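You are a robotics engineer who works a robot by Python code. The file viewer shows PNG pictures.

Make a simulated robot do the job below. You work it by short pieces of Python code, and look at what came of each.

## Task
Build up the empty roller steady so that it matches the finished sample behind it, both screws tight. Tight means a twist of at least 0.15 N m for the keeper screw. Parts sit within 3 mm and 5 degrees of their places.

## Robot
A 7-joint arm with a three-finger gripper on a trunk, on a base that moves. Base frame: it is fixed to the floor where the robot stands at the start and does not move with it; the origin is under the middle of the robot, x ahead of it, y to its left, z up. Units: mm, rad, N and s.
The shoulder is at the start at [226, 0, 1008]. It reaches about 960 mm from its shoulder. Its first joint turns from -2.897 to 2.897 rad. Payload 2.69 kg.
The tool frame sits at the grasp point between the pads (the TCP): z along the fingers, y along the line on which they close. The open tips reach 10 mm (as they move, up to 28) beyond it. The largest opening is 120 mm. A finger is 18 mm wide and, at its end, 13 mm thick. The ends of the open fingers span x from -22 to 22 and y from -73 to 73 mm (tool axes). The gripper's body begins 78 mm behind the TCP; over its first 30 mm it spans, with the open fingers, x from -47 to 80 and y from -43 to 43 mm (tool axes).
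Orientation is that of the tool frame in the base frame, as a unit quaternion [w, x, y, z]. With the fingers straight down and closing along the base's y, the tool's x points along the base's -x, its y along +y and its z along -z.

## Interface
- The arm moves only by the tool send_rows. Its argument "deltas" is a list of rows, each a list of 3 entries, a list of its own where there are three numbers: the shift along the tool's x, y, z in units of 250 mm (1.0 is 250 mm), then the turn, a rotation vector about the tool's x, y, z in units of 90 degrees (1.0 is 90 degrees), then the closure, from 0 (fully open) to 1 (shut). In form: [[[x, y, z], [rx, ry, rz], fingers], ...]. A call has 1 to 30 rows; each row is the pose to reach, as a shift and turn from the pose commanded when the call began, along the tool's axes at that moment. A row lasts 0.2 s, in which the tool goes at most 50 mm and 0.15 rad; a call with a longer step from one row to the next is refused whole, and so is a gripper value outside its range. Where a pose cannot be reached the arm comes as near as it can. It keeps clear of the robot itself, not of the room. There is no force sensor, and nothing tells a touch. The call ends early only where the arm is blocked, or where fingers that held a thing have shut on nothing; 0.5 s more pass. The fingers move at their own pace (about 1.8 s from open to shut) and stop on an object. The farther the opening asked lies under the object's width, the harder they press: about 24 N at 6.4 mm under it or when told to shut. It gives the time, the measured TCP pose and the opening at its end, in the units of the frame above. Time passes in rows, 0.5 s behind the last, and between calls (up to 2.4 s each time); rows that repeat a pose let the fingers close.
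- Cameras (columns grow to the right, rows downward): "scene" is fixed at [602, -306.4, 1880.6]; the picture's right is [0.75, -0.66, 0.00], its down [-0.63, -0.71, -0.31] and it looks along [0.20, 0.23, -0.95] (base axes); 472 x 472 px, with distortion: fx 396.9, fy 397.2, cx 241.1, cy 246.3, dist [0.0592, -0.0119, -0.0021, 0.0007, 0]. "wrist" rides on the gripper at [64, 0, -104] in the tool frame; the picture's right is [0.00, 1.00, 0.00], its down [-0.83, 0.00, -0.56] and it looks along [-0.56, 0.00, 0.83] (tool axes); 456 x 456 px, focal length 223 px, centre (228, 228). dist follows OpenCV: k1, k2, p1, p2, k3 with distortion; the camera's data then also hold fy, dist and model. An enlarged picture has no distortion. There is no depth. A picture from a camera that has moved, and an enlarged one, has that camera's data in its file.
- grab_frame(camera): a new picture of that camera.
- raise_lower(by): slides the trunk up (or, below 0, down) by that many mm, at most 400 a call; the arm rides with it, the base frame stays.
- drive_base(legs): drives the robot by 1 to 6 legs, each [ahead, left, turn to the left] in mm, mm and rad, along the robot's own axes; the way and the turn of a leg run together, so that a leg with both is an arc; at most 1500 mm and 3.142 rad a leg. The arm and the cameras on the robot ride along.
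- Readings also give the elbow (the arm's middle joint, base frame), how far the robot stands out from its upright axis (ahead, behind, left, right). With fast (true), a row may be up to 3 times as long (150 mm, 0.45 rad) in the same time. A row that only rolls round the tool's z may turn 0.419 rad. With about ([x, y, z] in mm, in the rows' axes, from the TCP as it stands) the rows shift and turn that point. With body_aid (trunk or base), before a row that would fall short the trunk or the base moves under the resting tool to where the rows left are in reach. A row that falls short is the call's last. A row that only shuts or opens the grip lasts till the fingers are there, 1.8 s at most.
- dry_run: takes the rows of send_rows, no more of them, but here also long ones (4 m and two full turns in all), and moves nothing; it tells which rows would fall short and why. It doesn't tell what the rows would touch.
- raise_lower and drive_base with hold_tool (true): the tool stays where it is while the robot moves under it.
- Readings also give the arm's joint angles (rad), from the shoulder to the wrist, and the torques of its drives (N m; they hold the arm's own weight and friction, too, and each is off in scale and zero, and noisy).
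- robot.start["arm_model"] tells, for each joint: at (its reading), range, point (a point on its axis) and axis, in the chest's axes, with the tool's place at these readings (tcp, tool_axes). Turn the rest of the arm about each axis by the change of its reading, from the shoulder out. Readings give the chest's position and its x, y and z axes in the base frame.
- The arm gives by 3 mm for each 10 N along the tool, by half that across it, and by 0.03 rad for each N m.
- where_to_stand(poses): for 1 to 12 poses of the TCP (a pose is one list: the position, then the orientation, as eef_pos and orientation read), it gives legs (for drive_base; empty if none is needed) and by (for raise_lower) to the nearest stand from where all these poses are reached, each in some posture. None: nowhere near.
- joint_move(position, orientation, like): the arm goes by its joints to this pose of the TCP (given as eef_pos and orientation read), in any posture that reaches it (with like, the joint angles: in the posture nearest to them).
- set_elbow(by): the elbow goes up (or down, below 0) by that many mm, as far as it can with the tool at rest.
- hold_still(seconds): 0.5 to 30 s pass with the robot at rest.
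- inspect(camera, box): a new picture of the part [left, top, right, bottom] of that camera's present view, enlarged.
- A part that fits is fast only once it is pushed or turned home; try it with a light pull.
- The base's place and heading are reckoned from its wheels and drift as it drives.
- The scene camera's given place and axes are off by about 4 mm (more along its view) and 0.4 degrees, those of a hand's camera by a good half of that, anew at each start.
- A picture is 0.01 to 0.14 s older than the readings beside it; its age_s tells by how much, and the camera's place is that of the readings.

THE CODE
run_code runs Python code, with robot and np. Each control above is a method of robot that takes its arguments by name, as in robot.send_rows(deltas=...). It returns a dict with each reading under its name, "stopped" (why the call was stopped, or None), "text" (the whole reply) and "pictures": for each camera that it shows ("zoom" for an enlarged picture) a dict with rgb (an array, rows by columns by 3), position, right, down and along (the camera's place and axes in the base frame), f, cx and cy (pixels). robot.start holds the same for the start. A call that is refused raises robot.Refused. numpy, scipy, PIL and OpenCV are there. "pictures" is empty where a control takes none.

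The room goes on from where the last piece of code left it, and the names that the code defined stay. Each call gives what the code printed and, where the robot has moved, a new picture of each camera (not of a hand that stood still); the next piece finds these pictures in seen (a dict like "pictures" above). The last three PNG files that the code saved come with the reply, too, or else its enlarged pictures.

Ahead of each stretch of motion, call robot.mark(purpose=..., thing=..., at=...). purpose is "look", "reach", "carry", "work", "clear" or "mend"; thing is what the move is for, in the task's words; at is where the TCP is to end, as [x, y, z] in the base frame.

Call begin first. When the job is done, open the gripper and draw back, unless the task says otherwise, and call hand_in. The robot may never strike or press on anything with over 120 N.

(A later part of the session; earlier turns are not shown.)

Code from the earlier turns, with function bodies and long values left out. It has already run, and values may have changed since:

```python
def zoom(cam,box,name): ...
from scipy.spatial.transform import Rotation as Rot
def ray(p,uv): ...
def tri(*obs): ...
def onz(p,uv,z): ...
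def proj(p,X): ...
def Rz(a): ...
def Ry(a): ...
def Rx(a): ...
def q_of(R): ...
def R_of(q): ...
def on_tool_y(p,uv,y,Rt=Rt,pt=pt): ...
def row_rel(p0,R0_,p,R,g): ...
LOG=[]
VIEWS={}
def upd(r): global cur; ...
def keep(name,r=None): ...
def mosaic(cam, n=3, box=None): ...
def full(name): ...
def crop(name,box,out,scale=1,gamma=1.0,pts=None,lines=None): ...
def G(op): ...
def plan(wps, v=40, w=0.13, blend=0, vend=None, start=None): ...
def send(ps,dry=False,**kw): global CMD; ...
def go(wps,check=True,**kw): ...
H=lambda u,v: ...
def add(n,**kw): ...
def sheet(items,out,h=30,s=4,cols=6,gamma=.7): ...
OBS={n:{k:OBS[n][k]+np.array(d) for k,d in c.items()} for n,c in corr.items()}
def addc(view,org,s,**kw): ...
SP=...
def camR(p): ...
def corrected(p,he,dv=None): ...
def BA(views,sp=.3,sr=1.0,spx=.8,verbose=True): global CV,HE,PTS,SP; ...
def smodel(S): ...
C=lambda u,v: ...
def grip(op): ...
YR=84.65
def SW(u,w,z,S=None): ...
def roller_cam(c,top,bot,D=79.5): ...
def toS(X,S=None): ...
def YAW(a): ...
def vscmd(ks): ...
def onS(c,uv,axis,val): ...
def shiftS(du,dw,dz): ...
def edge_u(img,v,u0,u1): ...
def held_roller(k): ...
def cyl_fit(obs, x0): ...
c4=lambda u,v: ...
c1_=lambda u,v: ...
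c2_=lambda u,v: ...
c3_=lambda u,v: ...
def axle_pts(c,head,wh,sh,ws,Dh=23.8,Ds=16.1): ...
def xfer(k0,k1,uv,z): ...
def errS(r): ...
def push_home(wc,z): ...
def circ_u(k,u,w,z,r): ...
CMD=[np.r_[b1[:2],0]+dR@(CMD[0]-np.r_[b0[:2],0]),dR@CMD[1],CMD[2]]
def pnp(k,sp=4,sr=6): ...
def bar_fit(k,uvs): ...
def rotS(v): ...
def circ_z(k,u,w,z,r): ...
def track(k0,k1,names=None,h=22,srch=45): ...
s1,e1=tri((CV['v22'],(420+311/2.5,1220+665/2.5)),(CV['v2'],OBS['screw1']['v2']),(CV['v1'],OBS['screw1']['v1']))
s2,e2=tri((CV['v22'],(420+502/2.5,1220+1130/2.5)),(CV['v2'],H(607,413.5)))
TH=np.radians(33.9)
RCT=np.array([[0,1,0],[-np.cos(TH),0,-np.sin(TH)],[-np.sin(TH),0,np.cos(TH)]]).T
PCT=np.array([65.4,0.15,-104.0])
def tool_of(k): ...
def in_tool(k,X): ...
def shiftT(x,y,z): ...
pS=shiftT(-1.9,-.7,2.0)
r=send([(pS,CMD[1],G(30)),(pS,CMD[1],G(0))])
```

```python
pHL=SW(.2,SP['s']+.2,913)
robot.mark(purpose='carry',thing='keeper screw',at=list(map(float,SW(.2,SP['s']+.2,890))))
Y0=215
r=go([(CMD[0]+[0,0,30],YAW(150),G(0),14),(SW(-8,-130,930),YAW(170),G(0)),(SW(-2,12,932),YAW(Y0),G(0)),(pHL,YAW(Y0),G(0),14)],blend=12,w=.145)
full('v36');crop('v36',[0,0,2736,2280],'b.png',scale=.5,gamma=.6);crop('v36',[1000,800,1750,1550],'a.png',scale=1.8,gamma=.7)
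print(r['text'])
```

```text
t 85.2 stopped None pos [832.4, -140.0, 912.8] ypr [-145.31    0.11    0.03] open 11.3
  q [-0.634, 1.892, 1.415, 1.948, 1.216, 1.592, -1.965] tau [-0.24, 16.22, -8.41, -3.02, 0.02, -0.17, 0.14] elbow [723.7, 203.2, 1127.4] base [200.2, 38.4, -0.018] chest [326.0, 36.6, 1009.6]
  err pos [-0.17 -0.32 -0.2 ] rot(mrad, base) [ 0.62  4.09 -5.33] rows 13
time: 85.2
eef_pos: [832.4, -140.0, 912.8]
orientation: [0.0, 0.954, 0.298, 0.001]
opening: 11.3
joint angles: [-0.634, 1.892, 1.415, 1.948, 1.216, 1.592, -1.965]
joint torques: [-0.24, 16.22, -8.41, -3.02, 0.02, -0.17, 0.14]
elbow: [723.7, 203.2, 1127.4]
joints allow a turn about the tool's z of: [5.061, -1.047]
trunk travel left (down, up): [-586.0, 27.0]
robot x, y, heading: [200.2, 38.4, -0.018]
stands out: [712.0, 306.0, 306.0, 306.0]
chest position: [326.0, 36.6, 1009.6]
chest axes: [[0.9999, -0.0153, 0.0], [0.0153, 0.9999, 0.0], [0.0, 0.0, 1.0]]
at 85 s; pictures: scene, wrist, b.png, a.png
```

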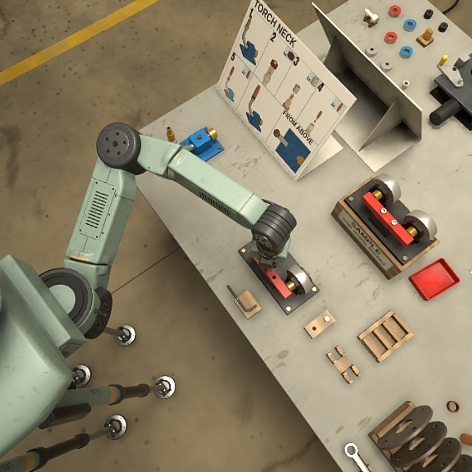

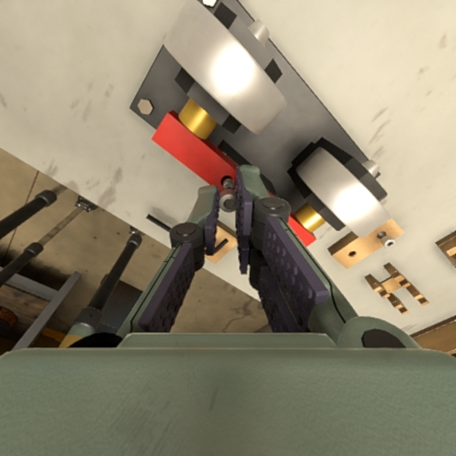

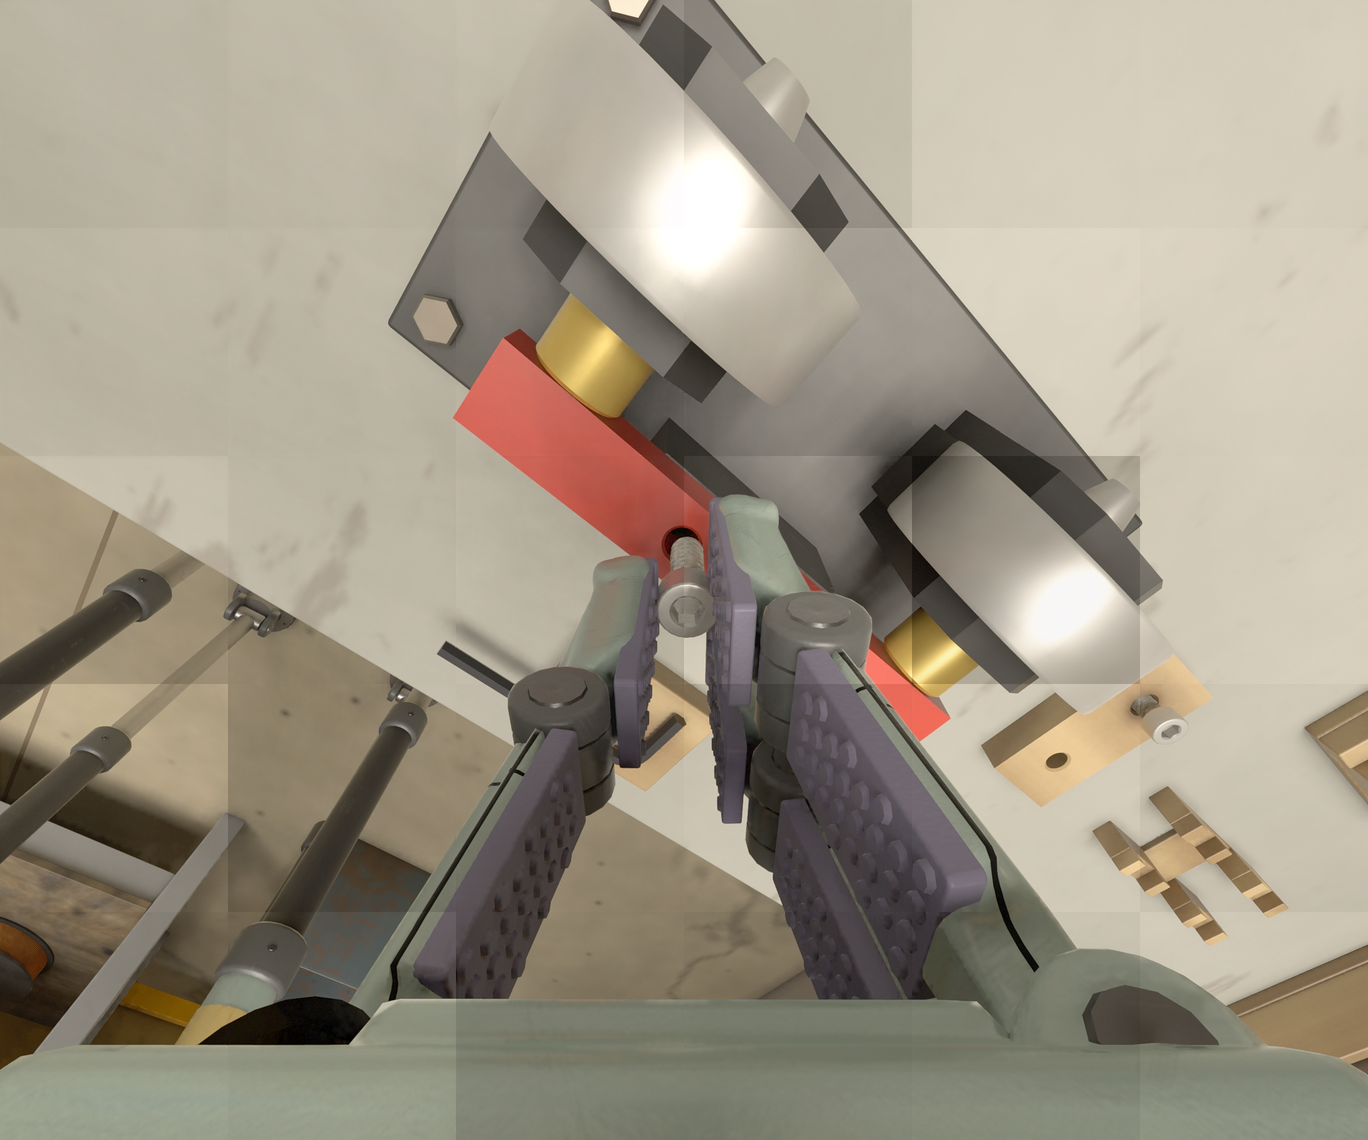

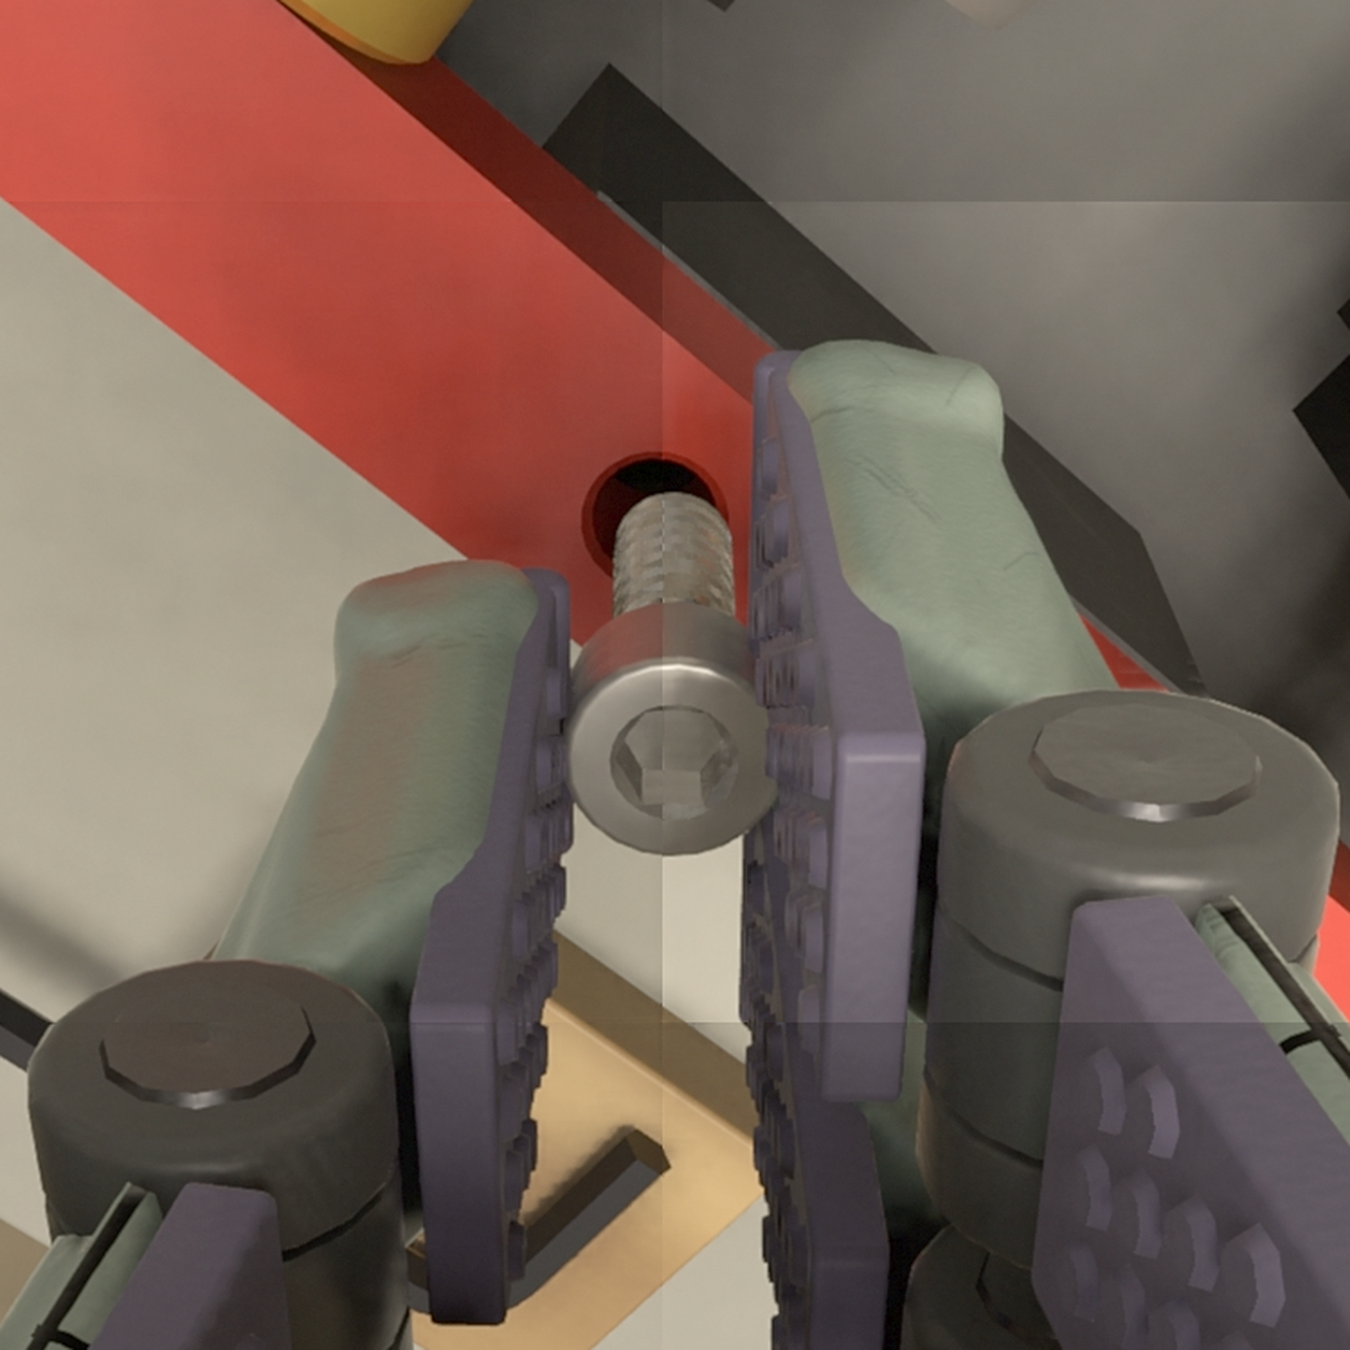

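```python
for n,uv in dict(boltNL=(435,319.5),L1os=(523,239),L1ot=(560,282),L1it=(664,378),L1is=(703,402),L4os=(712,47),L4it=(820,174),L4is=(849,221),R4ib=(966,410),R1os=(1016,693),R4os=(1162,581),screw2=(1170,732),sbNR=(1042,806)).items(): add(n,v36=uv)
addc('v36',(1000,800),1.8,blkFLb=(609,63),blkFRb=(1140,533))
pnp('v36')
cc=lambda u,v:(1000+u/1.8,800+v/1.8)
ZK=852.4
hL=onz(CV['v36'],cc(656,519),ZK);print('bar hole L in S',toS(hL),'in tool',in_tool('v36',hL))
print('bar corners',toS(onz(CV['v36'],H(503,339),ZK)),toS(onz(CV['v36'],H(453,417),ZK)))
def ray_tool(uv):
    return RCT@np.array([(uv[0]-1368)/1338.5,(uv[1]-1368)/1338.5,1])
def on_x(uv,x=0):
    d=ray_tool(uv);return PCT+d*(x-PCT[0])/d[0]
print('head top',on_x(cc(675,762)),'tip',on_x(cc(673,492),3.8))
p_,R_=tool_of('v36');print(toS(p_),toS(CMD[0]),R_[:,2]*1000)
```

```text
v36 pnp rms 22.82 dv [-0.24 -0.15 -0.52  1.5   3.03  0.16] worst [('L4os', array([-95.6, -84.3])), ('R4os', array([-1.9, 13.5])), ('sbNR', array([-3.5, -0.6]))]
   cam vs cmd [  66.74    0.79 -105.35] [   1.93 1000.      1.28] [-559.55    0.02  828.8 ]
bar hole L in S [ -0.09  18.31 852.4 ] in tool [-2.04 -0.32 62.09]
bar corners [ 10.77  79.78 852.4 ] [-10.99  79.96 852.4 ]
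head top [ 0.    0.88 20.4 ] tip [ 3.8   0.87 52.5 ]
[  1.45  19.39 914.5 ] [  0.2   19.15 913.  ] [   3.49   -0.2  -999.99]
at 85 s; pictures: none, as the robot has not moved
```

```python
OBS['L4ot']['v36']=OBS['L4os'].pop('v36');OBS['R4os'].pop('v36')
p=shiftT(-1.7,-1.2,0)
r=go([(p+[0,0,-2],CMD[1],G(0),2.5),(p+[0,0,-24],CMD[1],G(0),6)]);print(errS(r))
full('v37');track('v36','v37',srch=170);pnp('v37');crop('v37',[1000,800,1750,1550],'a.png',scale=1.8,gamma=.7)
p_,R_=tool_of('v37');print(toS(p_),toS(CMD[0]),R_[:,2]*1000)
```

```text
t 87.1 stopped None pos [830.5, -139.7, 888.2] ypr [-144.98    0.22    0.43] open 11.3
  q [-0.639, 1.869, 1.454, 1.984, 1.258, 1.55, -1.988] tau [1.14, 15.22, -9.17, -2.03, -0.59, -0.44, 0.16] elbow [726.7, 206.9, 1120.0] base [200.3, 38.5, -0.018] chest [326.0, 36.9, 1009.6]
  err pos [ 0.01 -0.03 -0.79] rot(mrad, base) [-3.92 -1.52  0.38] rows 7
[ 0.01 -0.03 -0.79]
lost L4it 0.881621
lost L4ot 0.8114448
lost boltNL 0.78399
v37 pnp rms 61.95 dv [ 0.07 -1.61  0.41  4.58 -4.01  0.53] worst [('R1os', array([217. , 212.8])), ('sbNR', array([-3.6, -1.5])), ('L1it', array([-0.5, -3.7]))]
   cam vs cmd [  65.81    0.09 -106.2 ] [  3.47 999.99  -1.2 ] [-554.19    2.92  832.39]
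[ -1.04  19.3  890.91] [ -1.87  18.97 888.99] [  10.18    1.48 -999.95]
at 87 s; pictures: scene, wrist, a.png
```

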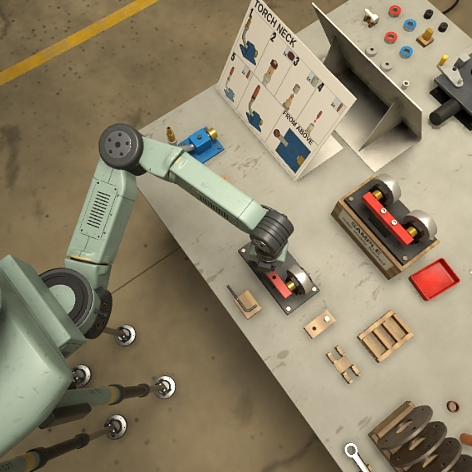

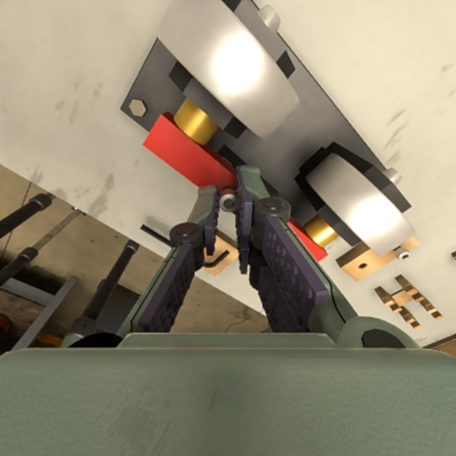

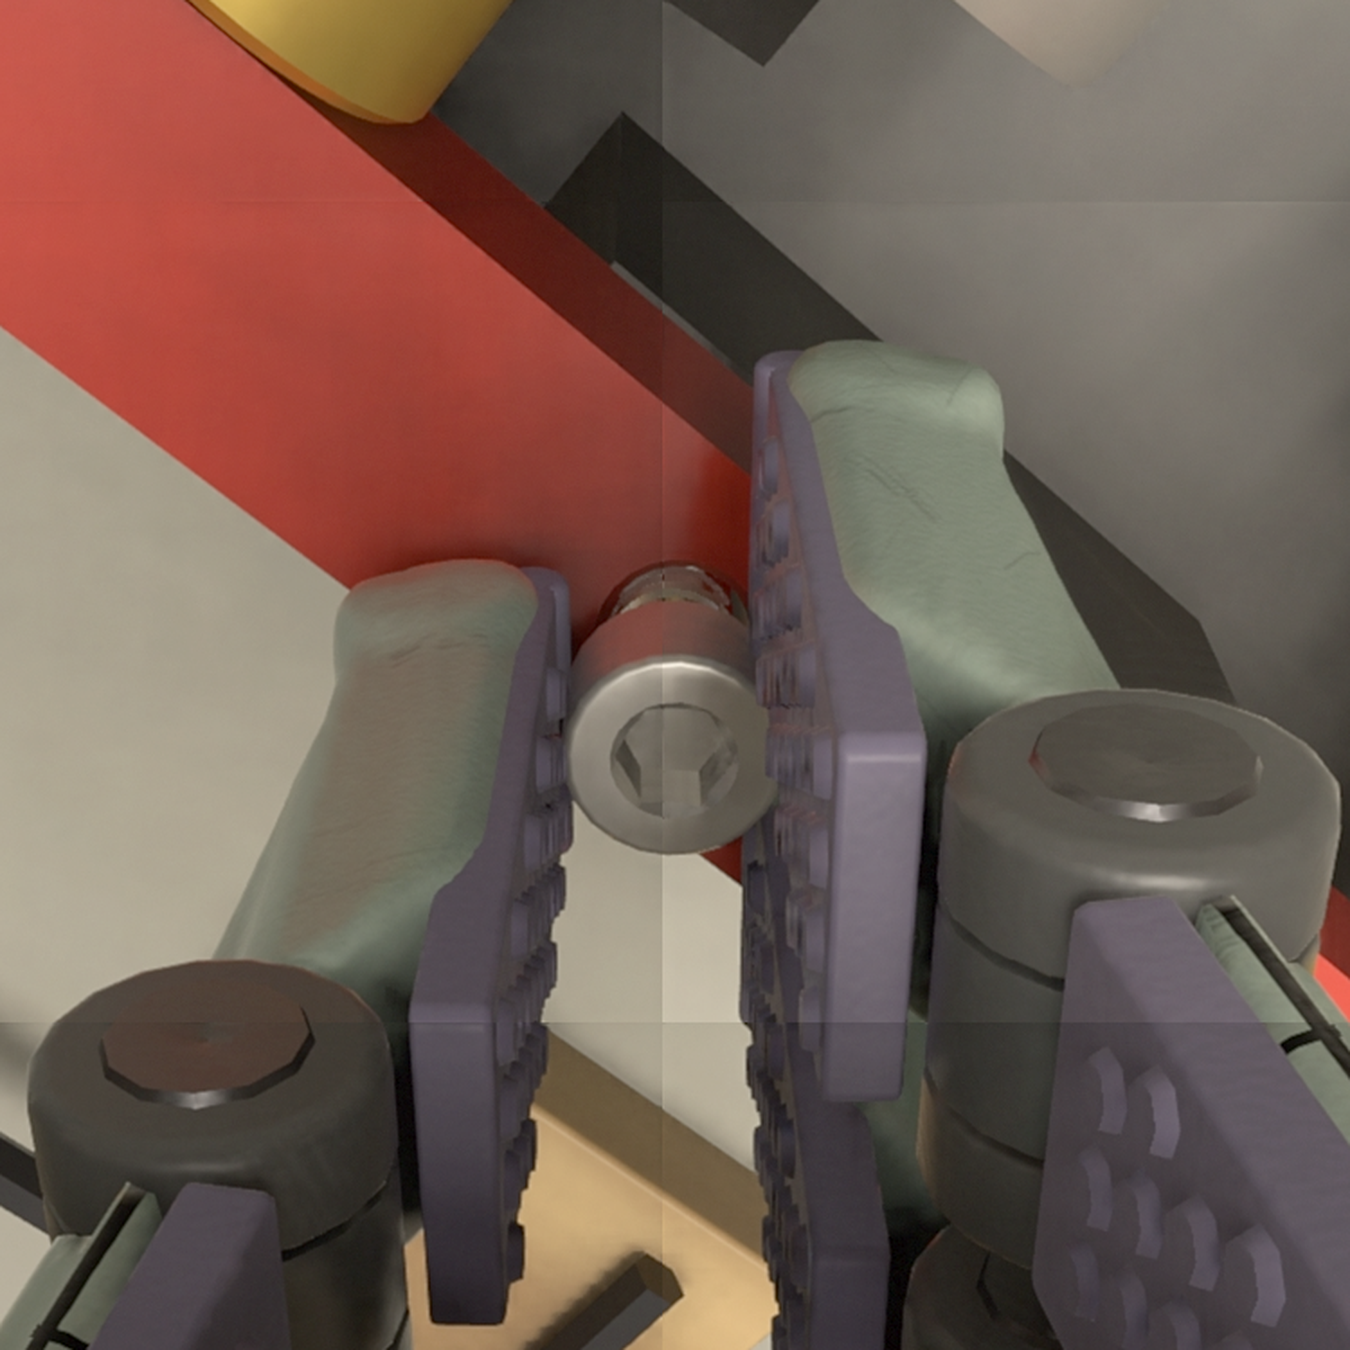

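```python
OBS['R1os'].pop('v37')
robot.mark(purpose='work',thing='keeper screw',at=list(map(float,SW(-1,18.8,880))))
r=go([(SW(-1.1,18.9,884.5),CMD[1],G(0),2.5)]);print(errS(r))
full('v38');track('v37','v38',srch=45);pnp('v38');crop('v38',[1000,800,1750,1550],'a.png',scale=1.8,gamma=.7)
p_,R_=tool_of('v38');print(toS(p_),toS(CMD[0]),R_[:,2]*1000)
```

```text
t 88.1 stopped None pos [830.6, -138.5, 887.0] ypr [-144.98    0.72   -0.01] open 11.3
  q [-0.632, 1.869, 1.463, 1.981, 1.262, 1.553, -1.988] tau [2.56, 13.02, -6.43, -2.36, 0.27, -1.71, 0.16] elbow [725.9, 205.8, 1121.0] base [200.2, 38.5, -0.018] chest [325.8, 37.4, 1009.8]
  err pos [-0.65  1.31  2.5 ] rot(mrad, base) [ 7.42 -4.24  0.41] rows 4
[-0.77  1.25  2.5 ]
v38 pnp rms 1.41 dv [-0.53 -0.31  1.27  3.19  3.76  2.51] worst [('screw2', array([3.7, 0.1])), ('L1it', array([-0.1, -3.3])), ('L1is', array([-2.1,  1.3]))]
   cam vs cmd [  65.29   -0.68 -108.9 ] [  4.92 999.99  -1.18] [-551.93    3.69  833.88]
[ -0.91  19.6  888.94] [ -1.1  18.9 884.5] [  12.37    3.07 -999.92]
at 88 s; pictures: scene, wrist, a.png
```

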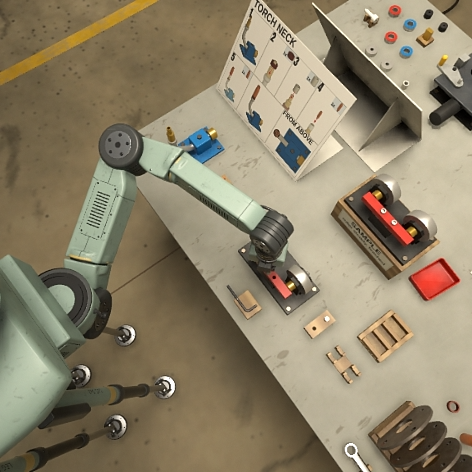

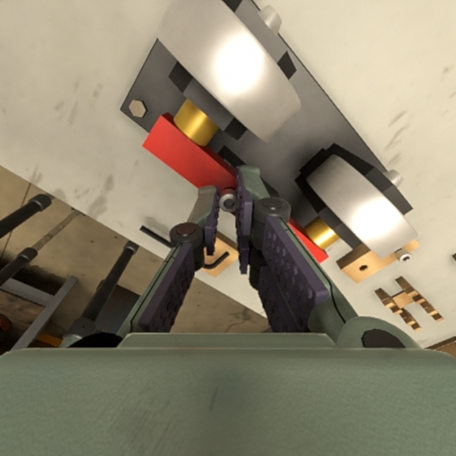

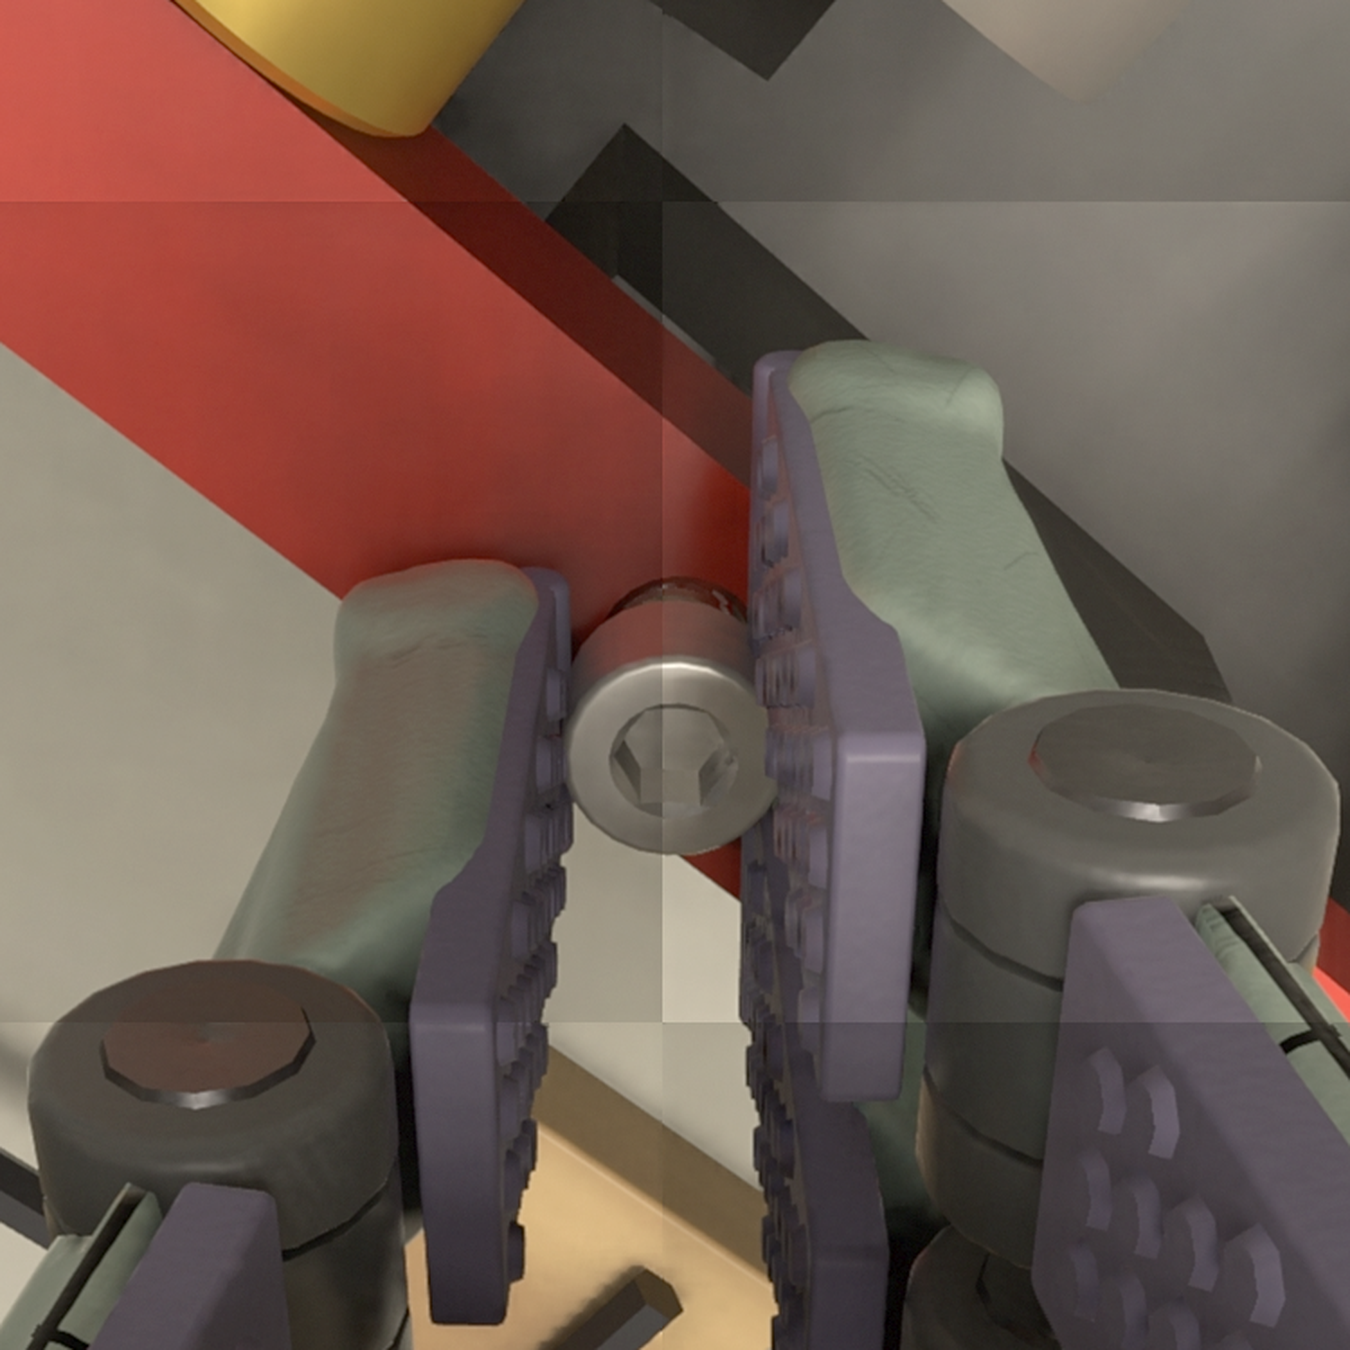

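```python
ECC=0.85
def spose(cen,yaw,z,g,ecc=ECC):
    R=YAW(yaw);p=SW(cen[0],cen[1],z)-ecc*Rz(yaw)@np.array([0,1.,0]);return (p,R,g)
def roll(cen,y0,y1,z0,z1,g,step=23,ecc=ECC):
    T=abs(y1-y0)/step;n=1
    while True:
        ww=np.array([min(1,(k+1)/1.7,(n-k)/1.7) for k in range(n)])
        if ww.sum()>=T:break
        n+=1
    ss=np.cumsum(ww)/ww.sum()
    return [spose(cen,y0+(y1-y0)*s,z0+(z1-z0)*s,g,ecc) for s in ss]
def row_rel_c(ps):
    # rows with a continuous rotation vector (beyond 180 degrees)
    rows=[];prev=np.zeros(3)
    for p,R,g in ps:
        rv=Rot.from_matrix(CMD[1].T@R).as_rotvec();a=np.linalg.norm(rv)
        if a>1e-6:
            ax=rv/a;rv=min([ax*(a+2*np.pi*k) for k in (-1,0,1)],key=lambda v:np.linalg.norm(v-prev))
        prev=rv;rows.append([list(map(float,CMD[1].T@(p-CMD[0])/250)),list(map(float,rv/(np.pi/2))),float(g)])
    return rows
def sendc(ps,**kw):
    global CMD
    for i in range(0,len(ps),30):
        ch=ps[i:i+30]
        r=upd(robot.send_rows(deltas=row_rel_c(ch),**kw))
        CMD=[np.array(ch[-1][0],float),ch[-1][1],ch[-1][2]]
        print('  errS',errS(r),'rot(mrad, base)',1000*Rot.from_matrix(R_of(r['orientation'])@CMD[1].T).as_rotvec(),'rows',len(ch))
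        LOG[-1]['cmd']=(CMD[0].copy(),CMD[1].copy(),CMD[2])
        if r['stopped']: print(r['text']);break
    return r
CL=np.array([-.6,18.8])
ps=roll(CL,215,-60,884.5,884,G(0))
print(robot.dry_run(deltas=row_rel_c(ps))['text'])
try:
    r=sendc(ps)
    full('v39');crop('v39',[0,0,2736,2280],'b.png',scale=.5,gamma=.6);crop('v39',[1000,800,1750,1550],'a.png',scale=1.8,gamma=.7)
except robot.Refused as e: print(e)
```

```text
every row is in reach
t 91.1 stopped None pos [830.1, -139.8, 887.0] ypr [-59.75  -0.48   0.54] open 11.3
  q [-0.604, 1.677, 1.344, 1.988, 1.389, 1.728, 2.758] tau [1.4, 13.33, -5.66, -0.41, -0.36, -0.67, 0.22] elbow [742.3, 209.7, 1053.8] base [200.3, 38.5, -0.018] chest [326.1, 37.8, 1010.0]
  errS [-0.95  0.5   3.  ] rot(mrad, base) [-2.55 -6.39  4.43] rows 13
at 91 s; pictures: scene, wrist, b.png, a.png
```

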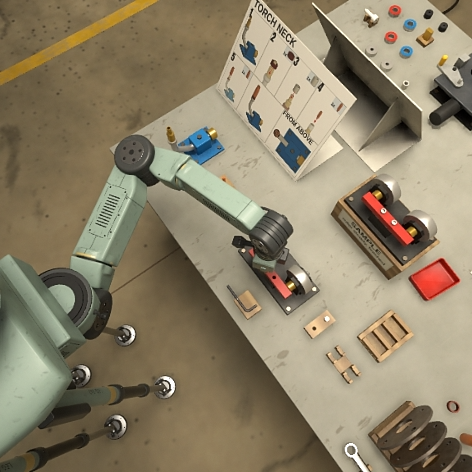

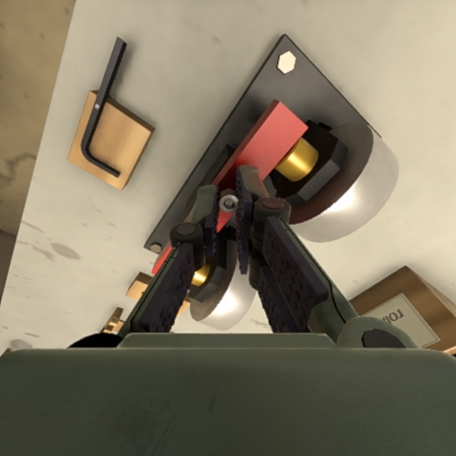

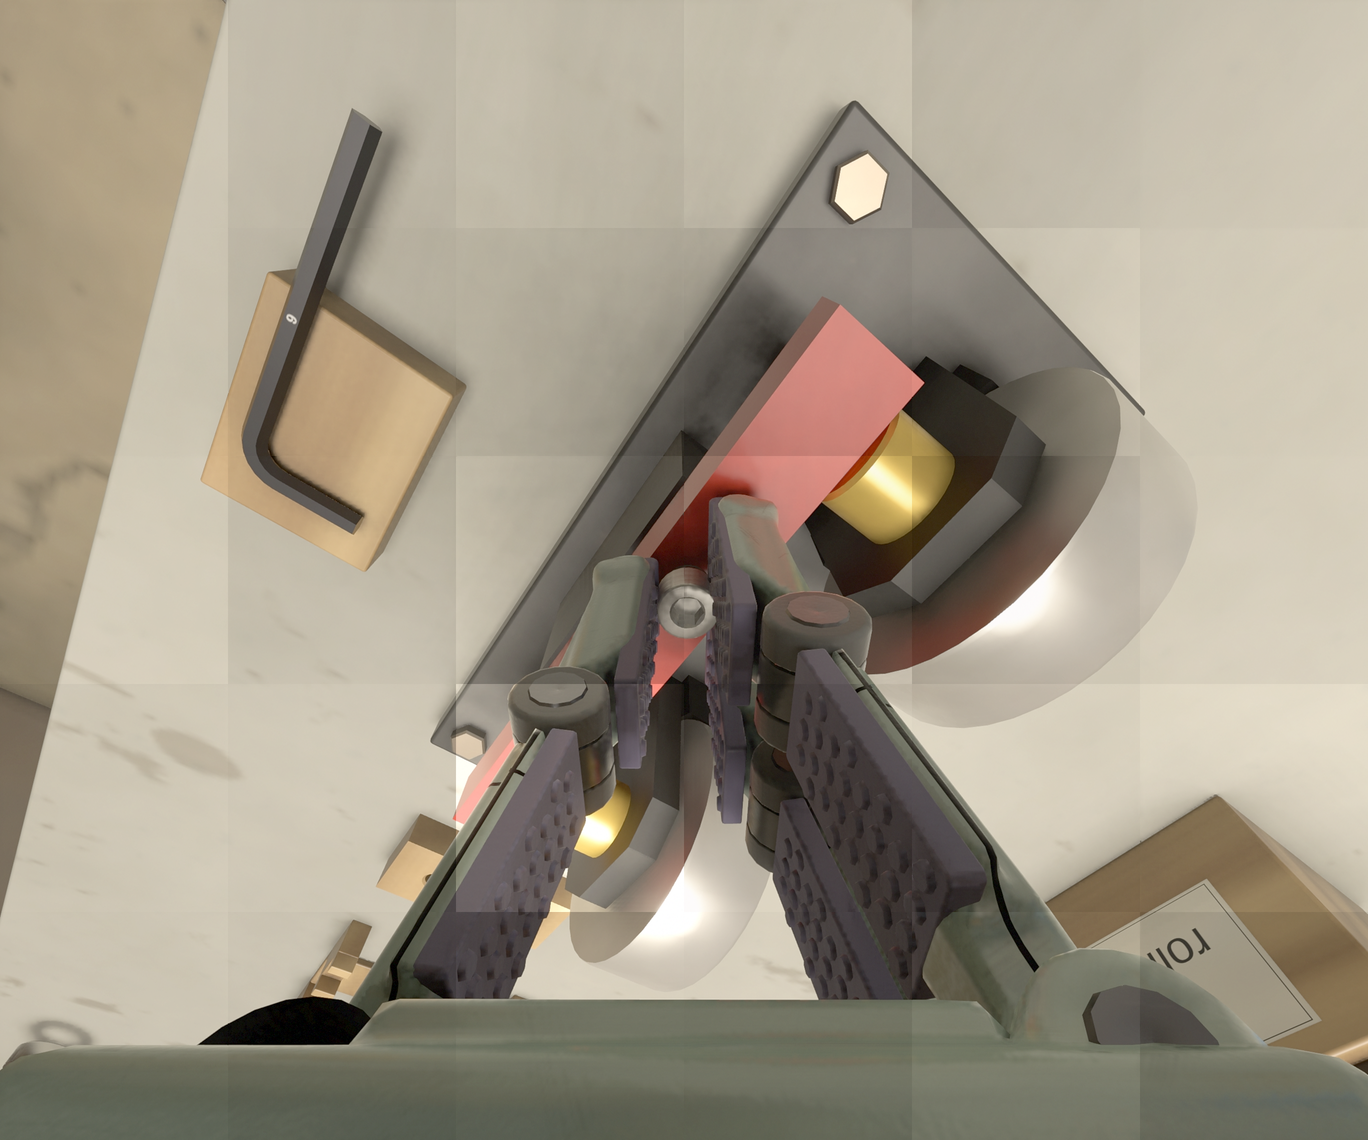

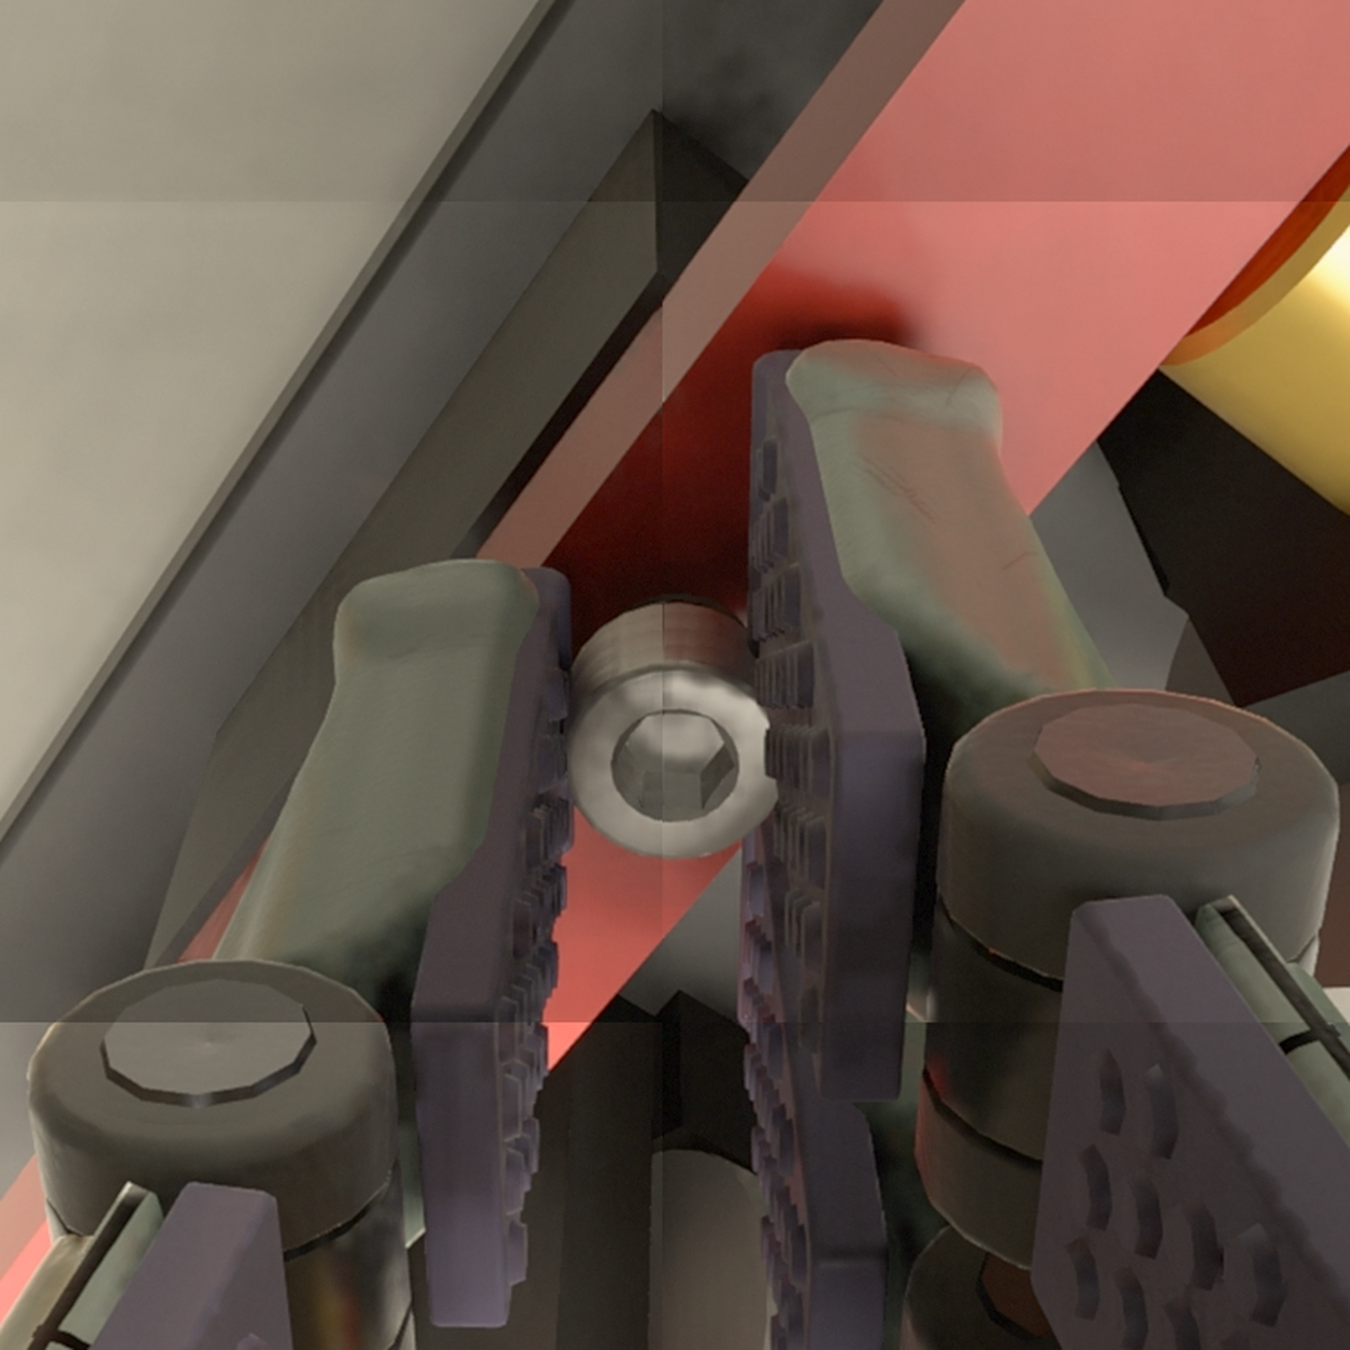

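```python
for n,uv in dict(boltNL=(861,188),L1ob=(927,357),L1os=(1016,417),L2os=(1046,444),L1ot=(994,478),L2ot=(1022,506),L1it=(890,581),L2it=(917,603),keydot=(291,319),boltNR=(467,745),R1ot=(579,896),R2ot=(599,909),R1it=(638,846),R2it=(657,859),R1is=(658,796),R2is=(677,808),sbNR=(376,885)).items(): add(n,v39=uv)
addc('v39',(1000,800),1.8,blkNLb=(654,109),blkNLt=(659,272))
pnp('v39')
sheet([(n,'v39') for n in OBS if 'v39' in OBS[n]],'a.png')
def report(k):
    p_,R_=tool_of(k);print(k,'tool',toS(p_),'cmd',toS(VIEWS[k]['cmd'][0]),'axis',Rz(-SP['yaw'])@R_[:,2]*1000)
report('v39')
print('bar corners',toS(onz(CV['v39'],H(839,304),ZK)),toS(onz(CV['v39'],H(924,382),ZK)),toS(onz(CV['v39'],H(453,820),ZK)))
p_,R_=tool_of('v39');print('head top',on_x(cc(675,766)),toS(p_+R_@on_x(cc(675,766))))
```

```text
v39 pnp rms 4.52 dv [ 0.27 -0.06  0.39 -0.01  4.08 -2.7 ] worst [('R1it', array([-17.7,   0.2])), ('R2ot', array([13.7, -2.3])), ('R1is', array([-10.1,   1.1]))]
   cam vs cmd [  66.31   -1.2  -107.96] [ 14.11 999.88  -5.69] [-562.61   12.64  826.62]
v39 tool [ -1.35  18.64 888.36] cmd [ -1.29  18.31 884.  ] axis [  14.12   -0.95 -999.9 ]
bar corners [-10.28  79.65 852.4 ] [ 12.21  79.74 852.4 ] [-10.08 -82.77 852.4 ]
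head top [ 0.    0.88 19.91] [ -0.36  19.14 868.46]
at 91 s; pictures: a.png
```

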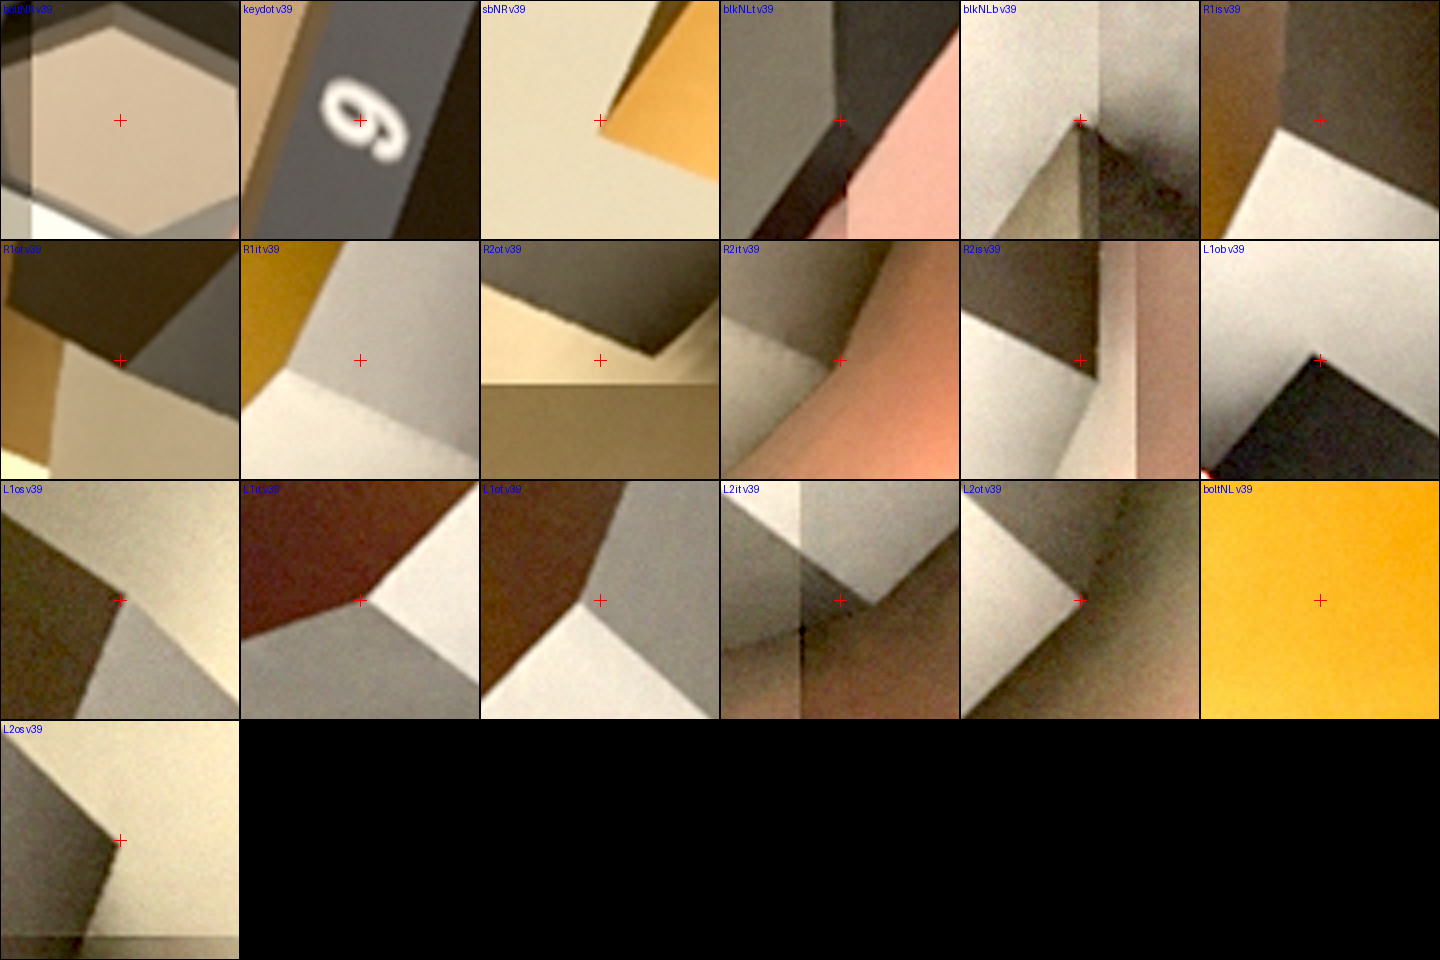

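```python
for n,d in dict(boltNR=(2,3),keydot=(1,0),sbNR=(0,4),blkNLt=(-1,0),R1is=(-10.5,2),R1ot=(0,2),R1it=(-18,2),R2ot=(13.5,-1),R2it=(-1.5,2.5),R2is=(4.5,5),L1ob=(-1.5,-1.5),L1os=(0,-1),L1it=(1,0),L1ot=(-5,.5),L2it=(8,1),L2os=(0,1)).items(): OBS[n]['v39']=OBS[n]['v39']+d
pnp('v39');report('v39')
p_,R_=tool_of('v39');print('head top',toS(p_+R_@on_x(cc(675,766))))
p_,R_=tool_of('v38');print('head top v38',toS(p_+R_@on_x(cc(674.5,762))))
add('barNL',v39=(839,304),v36=(453,417),v38=(423,433));add('barFL',v39=(924,382),v36=(503,339),v38=(473,350));add('barNR',v39=(453,820))
sheet([(n,k) for n in ['barNL','barFL','barNR'] for k in OBS[n]]+[(n,'v38') for n in OBS if 'v38' in OBS[n] and n in PTS],'a.png')
crop('v39',[1280,1080,1480,1330],'b.png',scale=5,gamma=.5)
z=zoom('scene',[235,230,315,310],'c.png')
```

```text
v39 pnp rms 0.78 dv [ 0.64  0.04  0.65  1.43  2.28 -2.42] worst [('sbNR', array([ 0.4, -2.4])), ('boltNR', array([-1.3, -1.2])), ('boltNL', array([-1.5, -0.6]))]
   cam vs cmd [  66.08   -0.83 -107.8 ] [ 12.86 999.91  -4.36] [-561.44   10.83  827.44]
v39 tool [ -1.18  18.67 888.1 ] cmd [ -1.29  18.31 884.  ] axis [  12.19   -0.57 -999.93]
head top [ -0.23  19.17 868.2 ]
head top v38 [ -0.11  19.04 868.55]
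c.png (472, 472, 3) {'position': array([ 602. , -306.4, 1880.6]), 'right': array([ 0.75, -0.66,  0.  ]), 'down': array([-0.63, -0.71, -0.31]), 'along': array([ 0.2 ,  0.23, -0.95]), 'f': 2344.5, 'cx': 36.3, 'cy': 96.1, 'age_s': 0.084}
at 91 s; pictures: a.png, b.png, c.png
```

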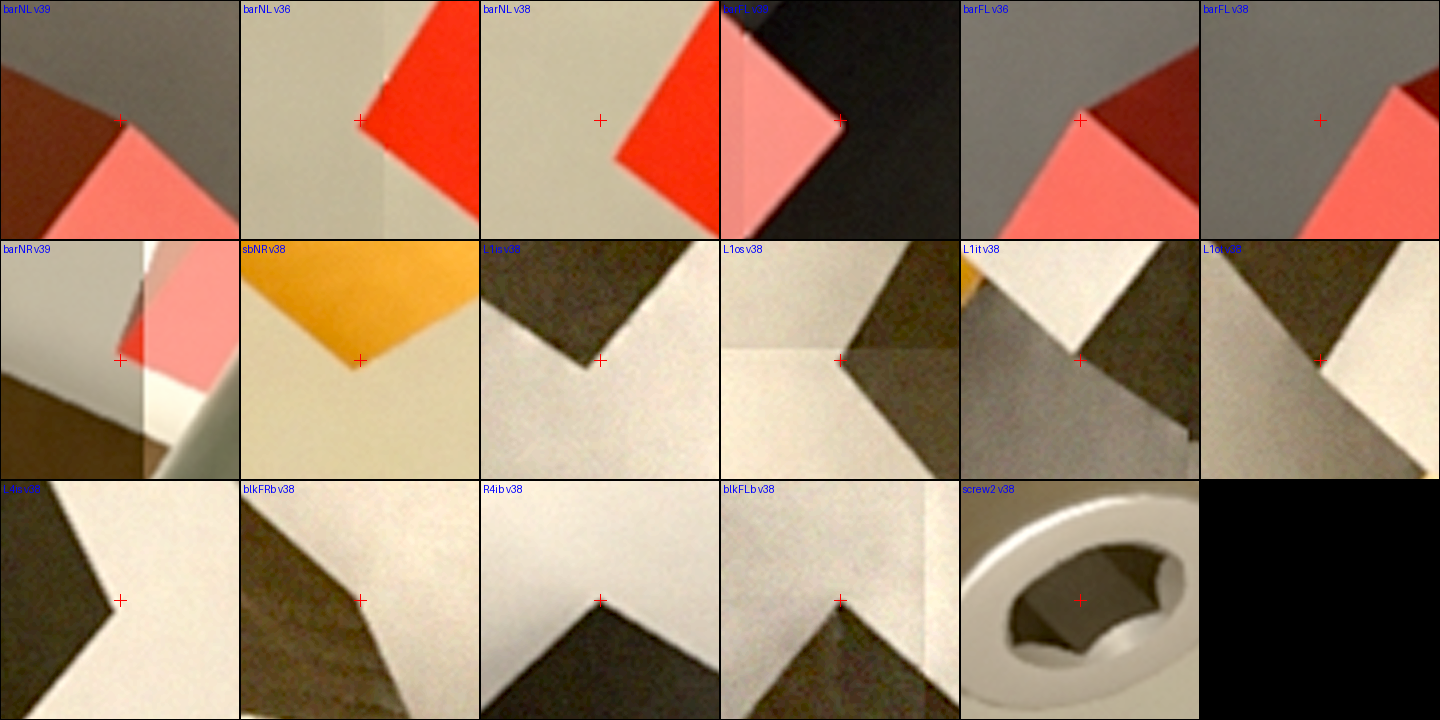

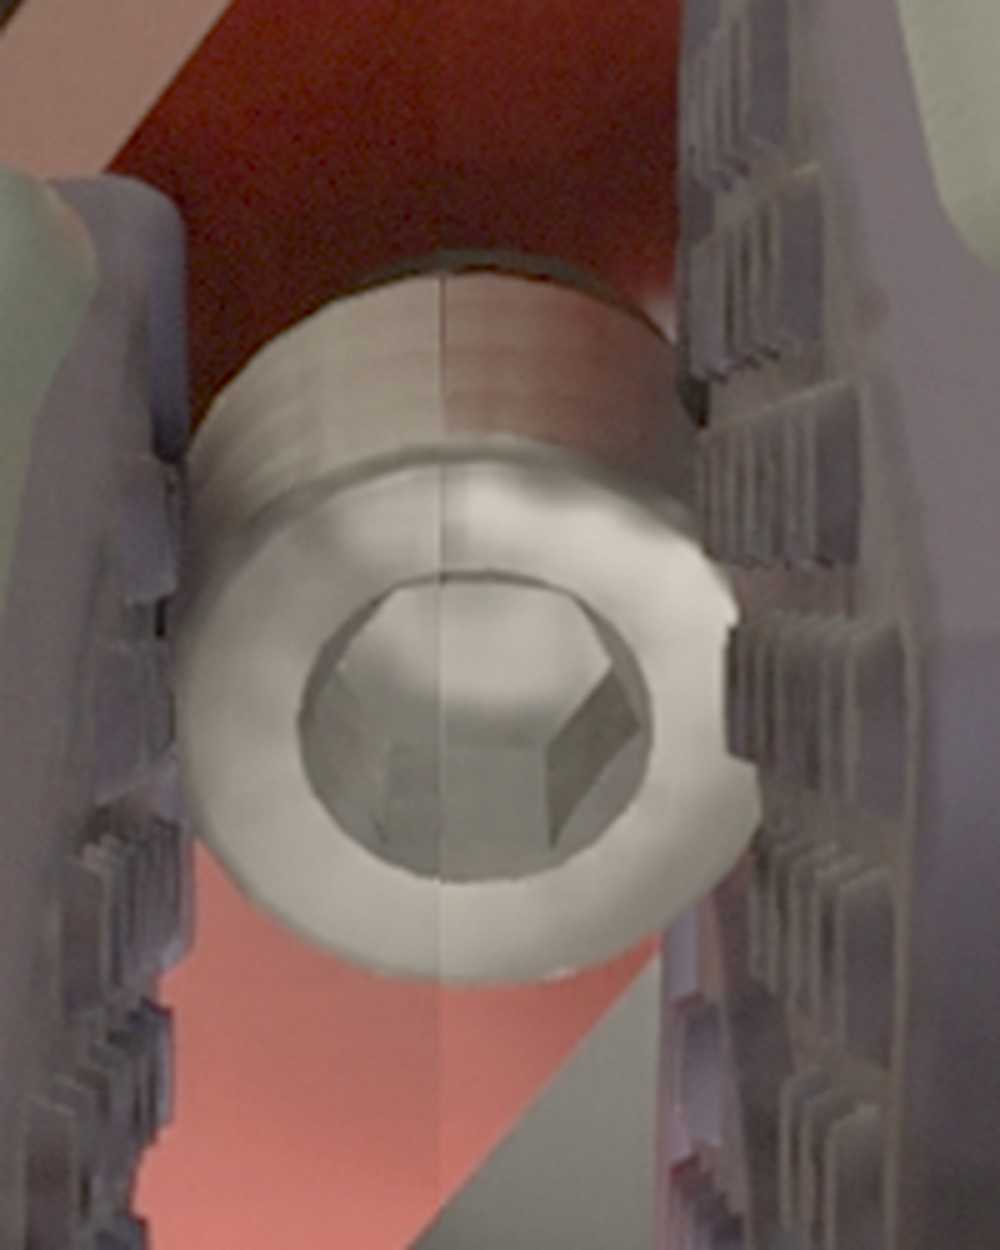

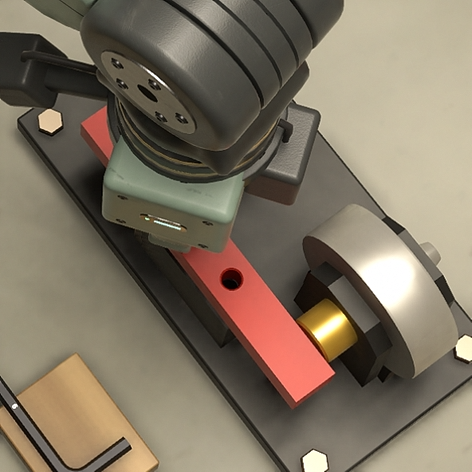

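```python
YB,YE=260,-60
ps=[spose(CL,-60,886,G(0)),spose(CL,-60,886,G(20))]+roll(CL,-60,YB,886.9,886.9,G(20),ecc=.4)
print(robot.dry_run(deltas=row_rel_c(ps))['text'])
r=sendc(ps)
full('v40');crop('v40',[0,0,2736,2280],'b.png',scale=.5,gamma=.6);crop('v40',[1000,800,1750,1550],'a.png',scale=1.8,gamma=.7)
```

```text
every row is in reach
t 95.2 stopped None pos [830.9, -141.9, 886.7] ypr [-99.82   0.03   0.32] open 20.2
  q [-0.637, 1.948, 1.511, 1.979, 1.21, 1.473, -2.749] tau [-0.05, 15.26, -8.7, -3.65, -0.13, 0.05, 0.23] elbow [720.6, 200.7, 1142.2] base [200.2, 38.4, -0.018] chest [328.3, 36.7, 1009.2]
  errS [-0.26 -2.04 -0.2 ] rot(mrad, base) [-0.5   0.36  3.2 ] rows 17
at 95 s; pictures: scene, wrist, b.png, a.png
```

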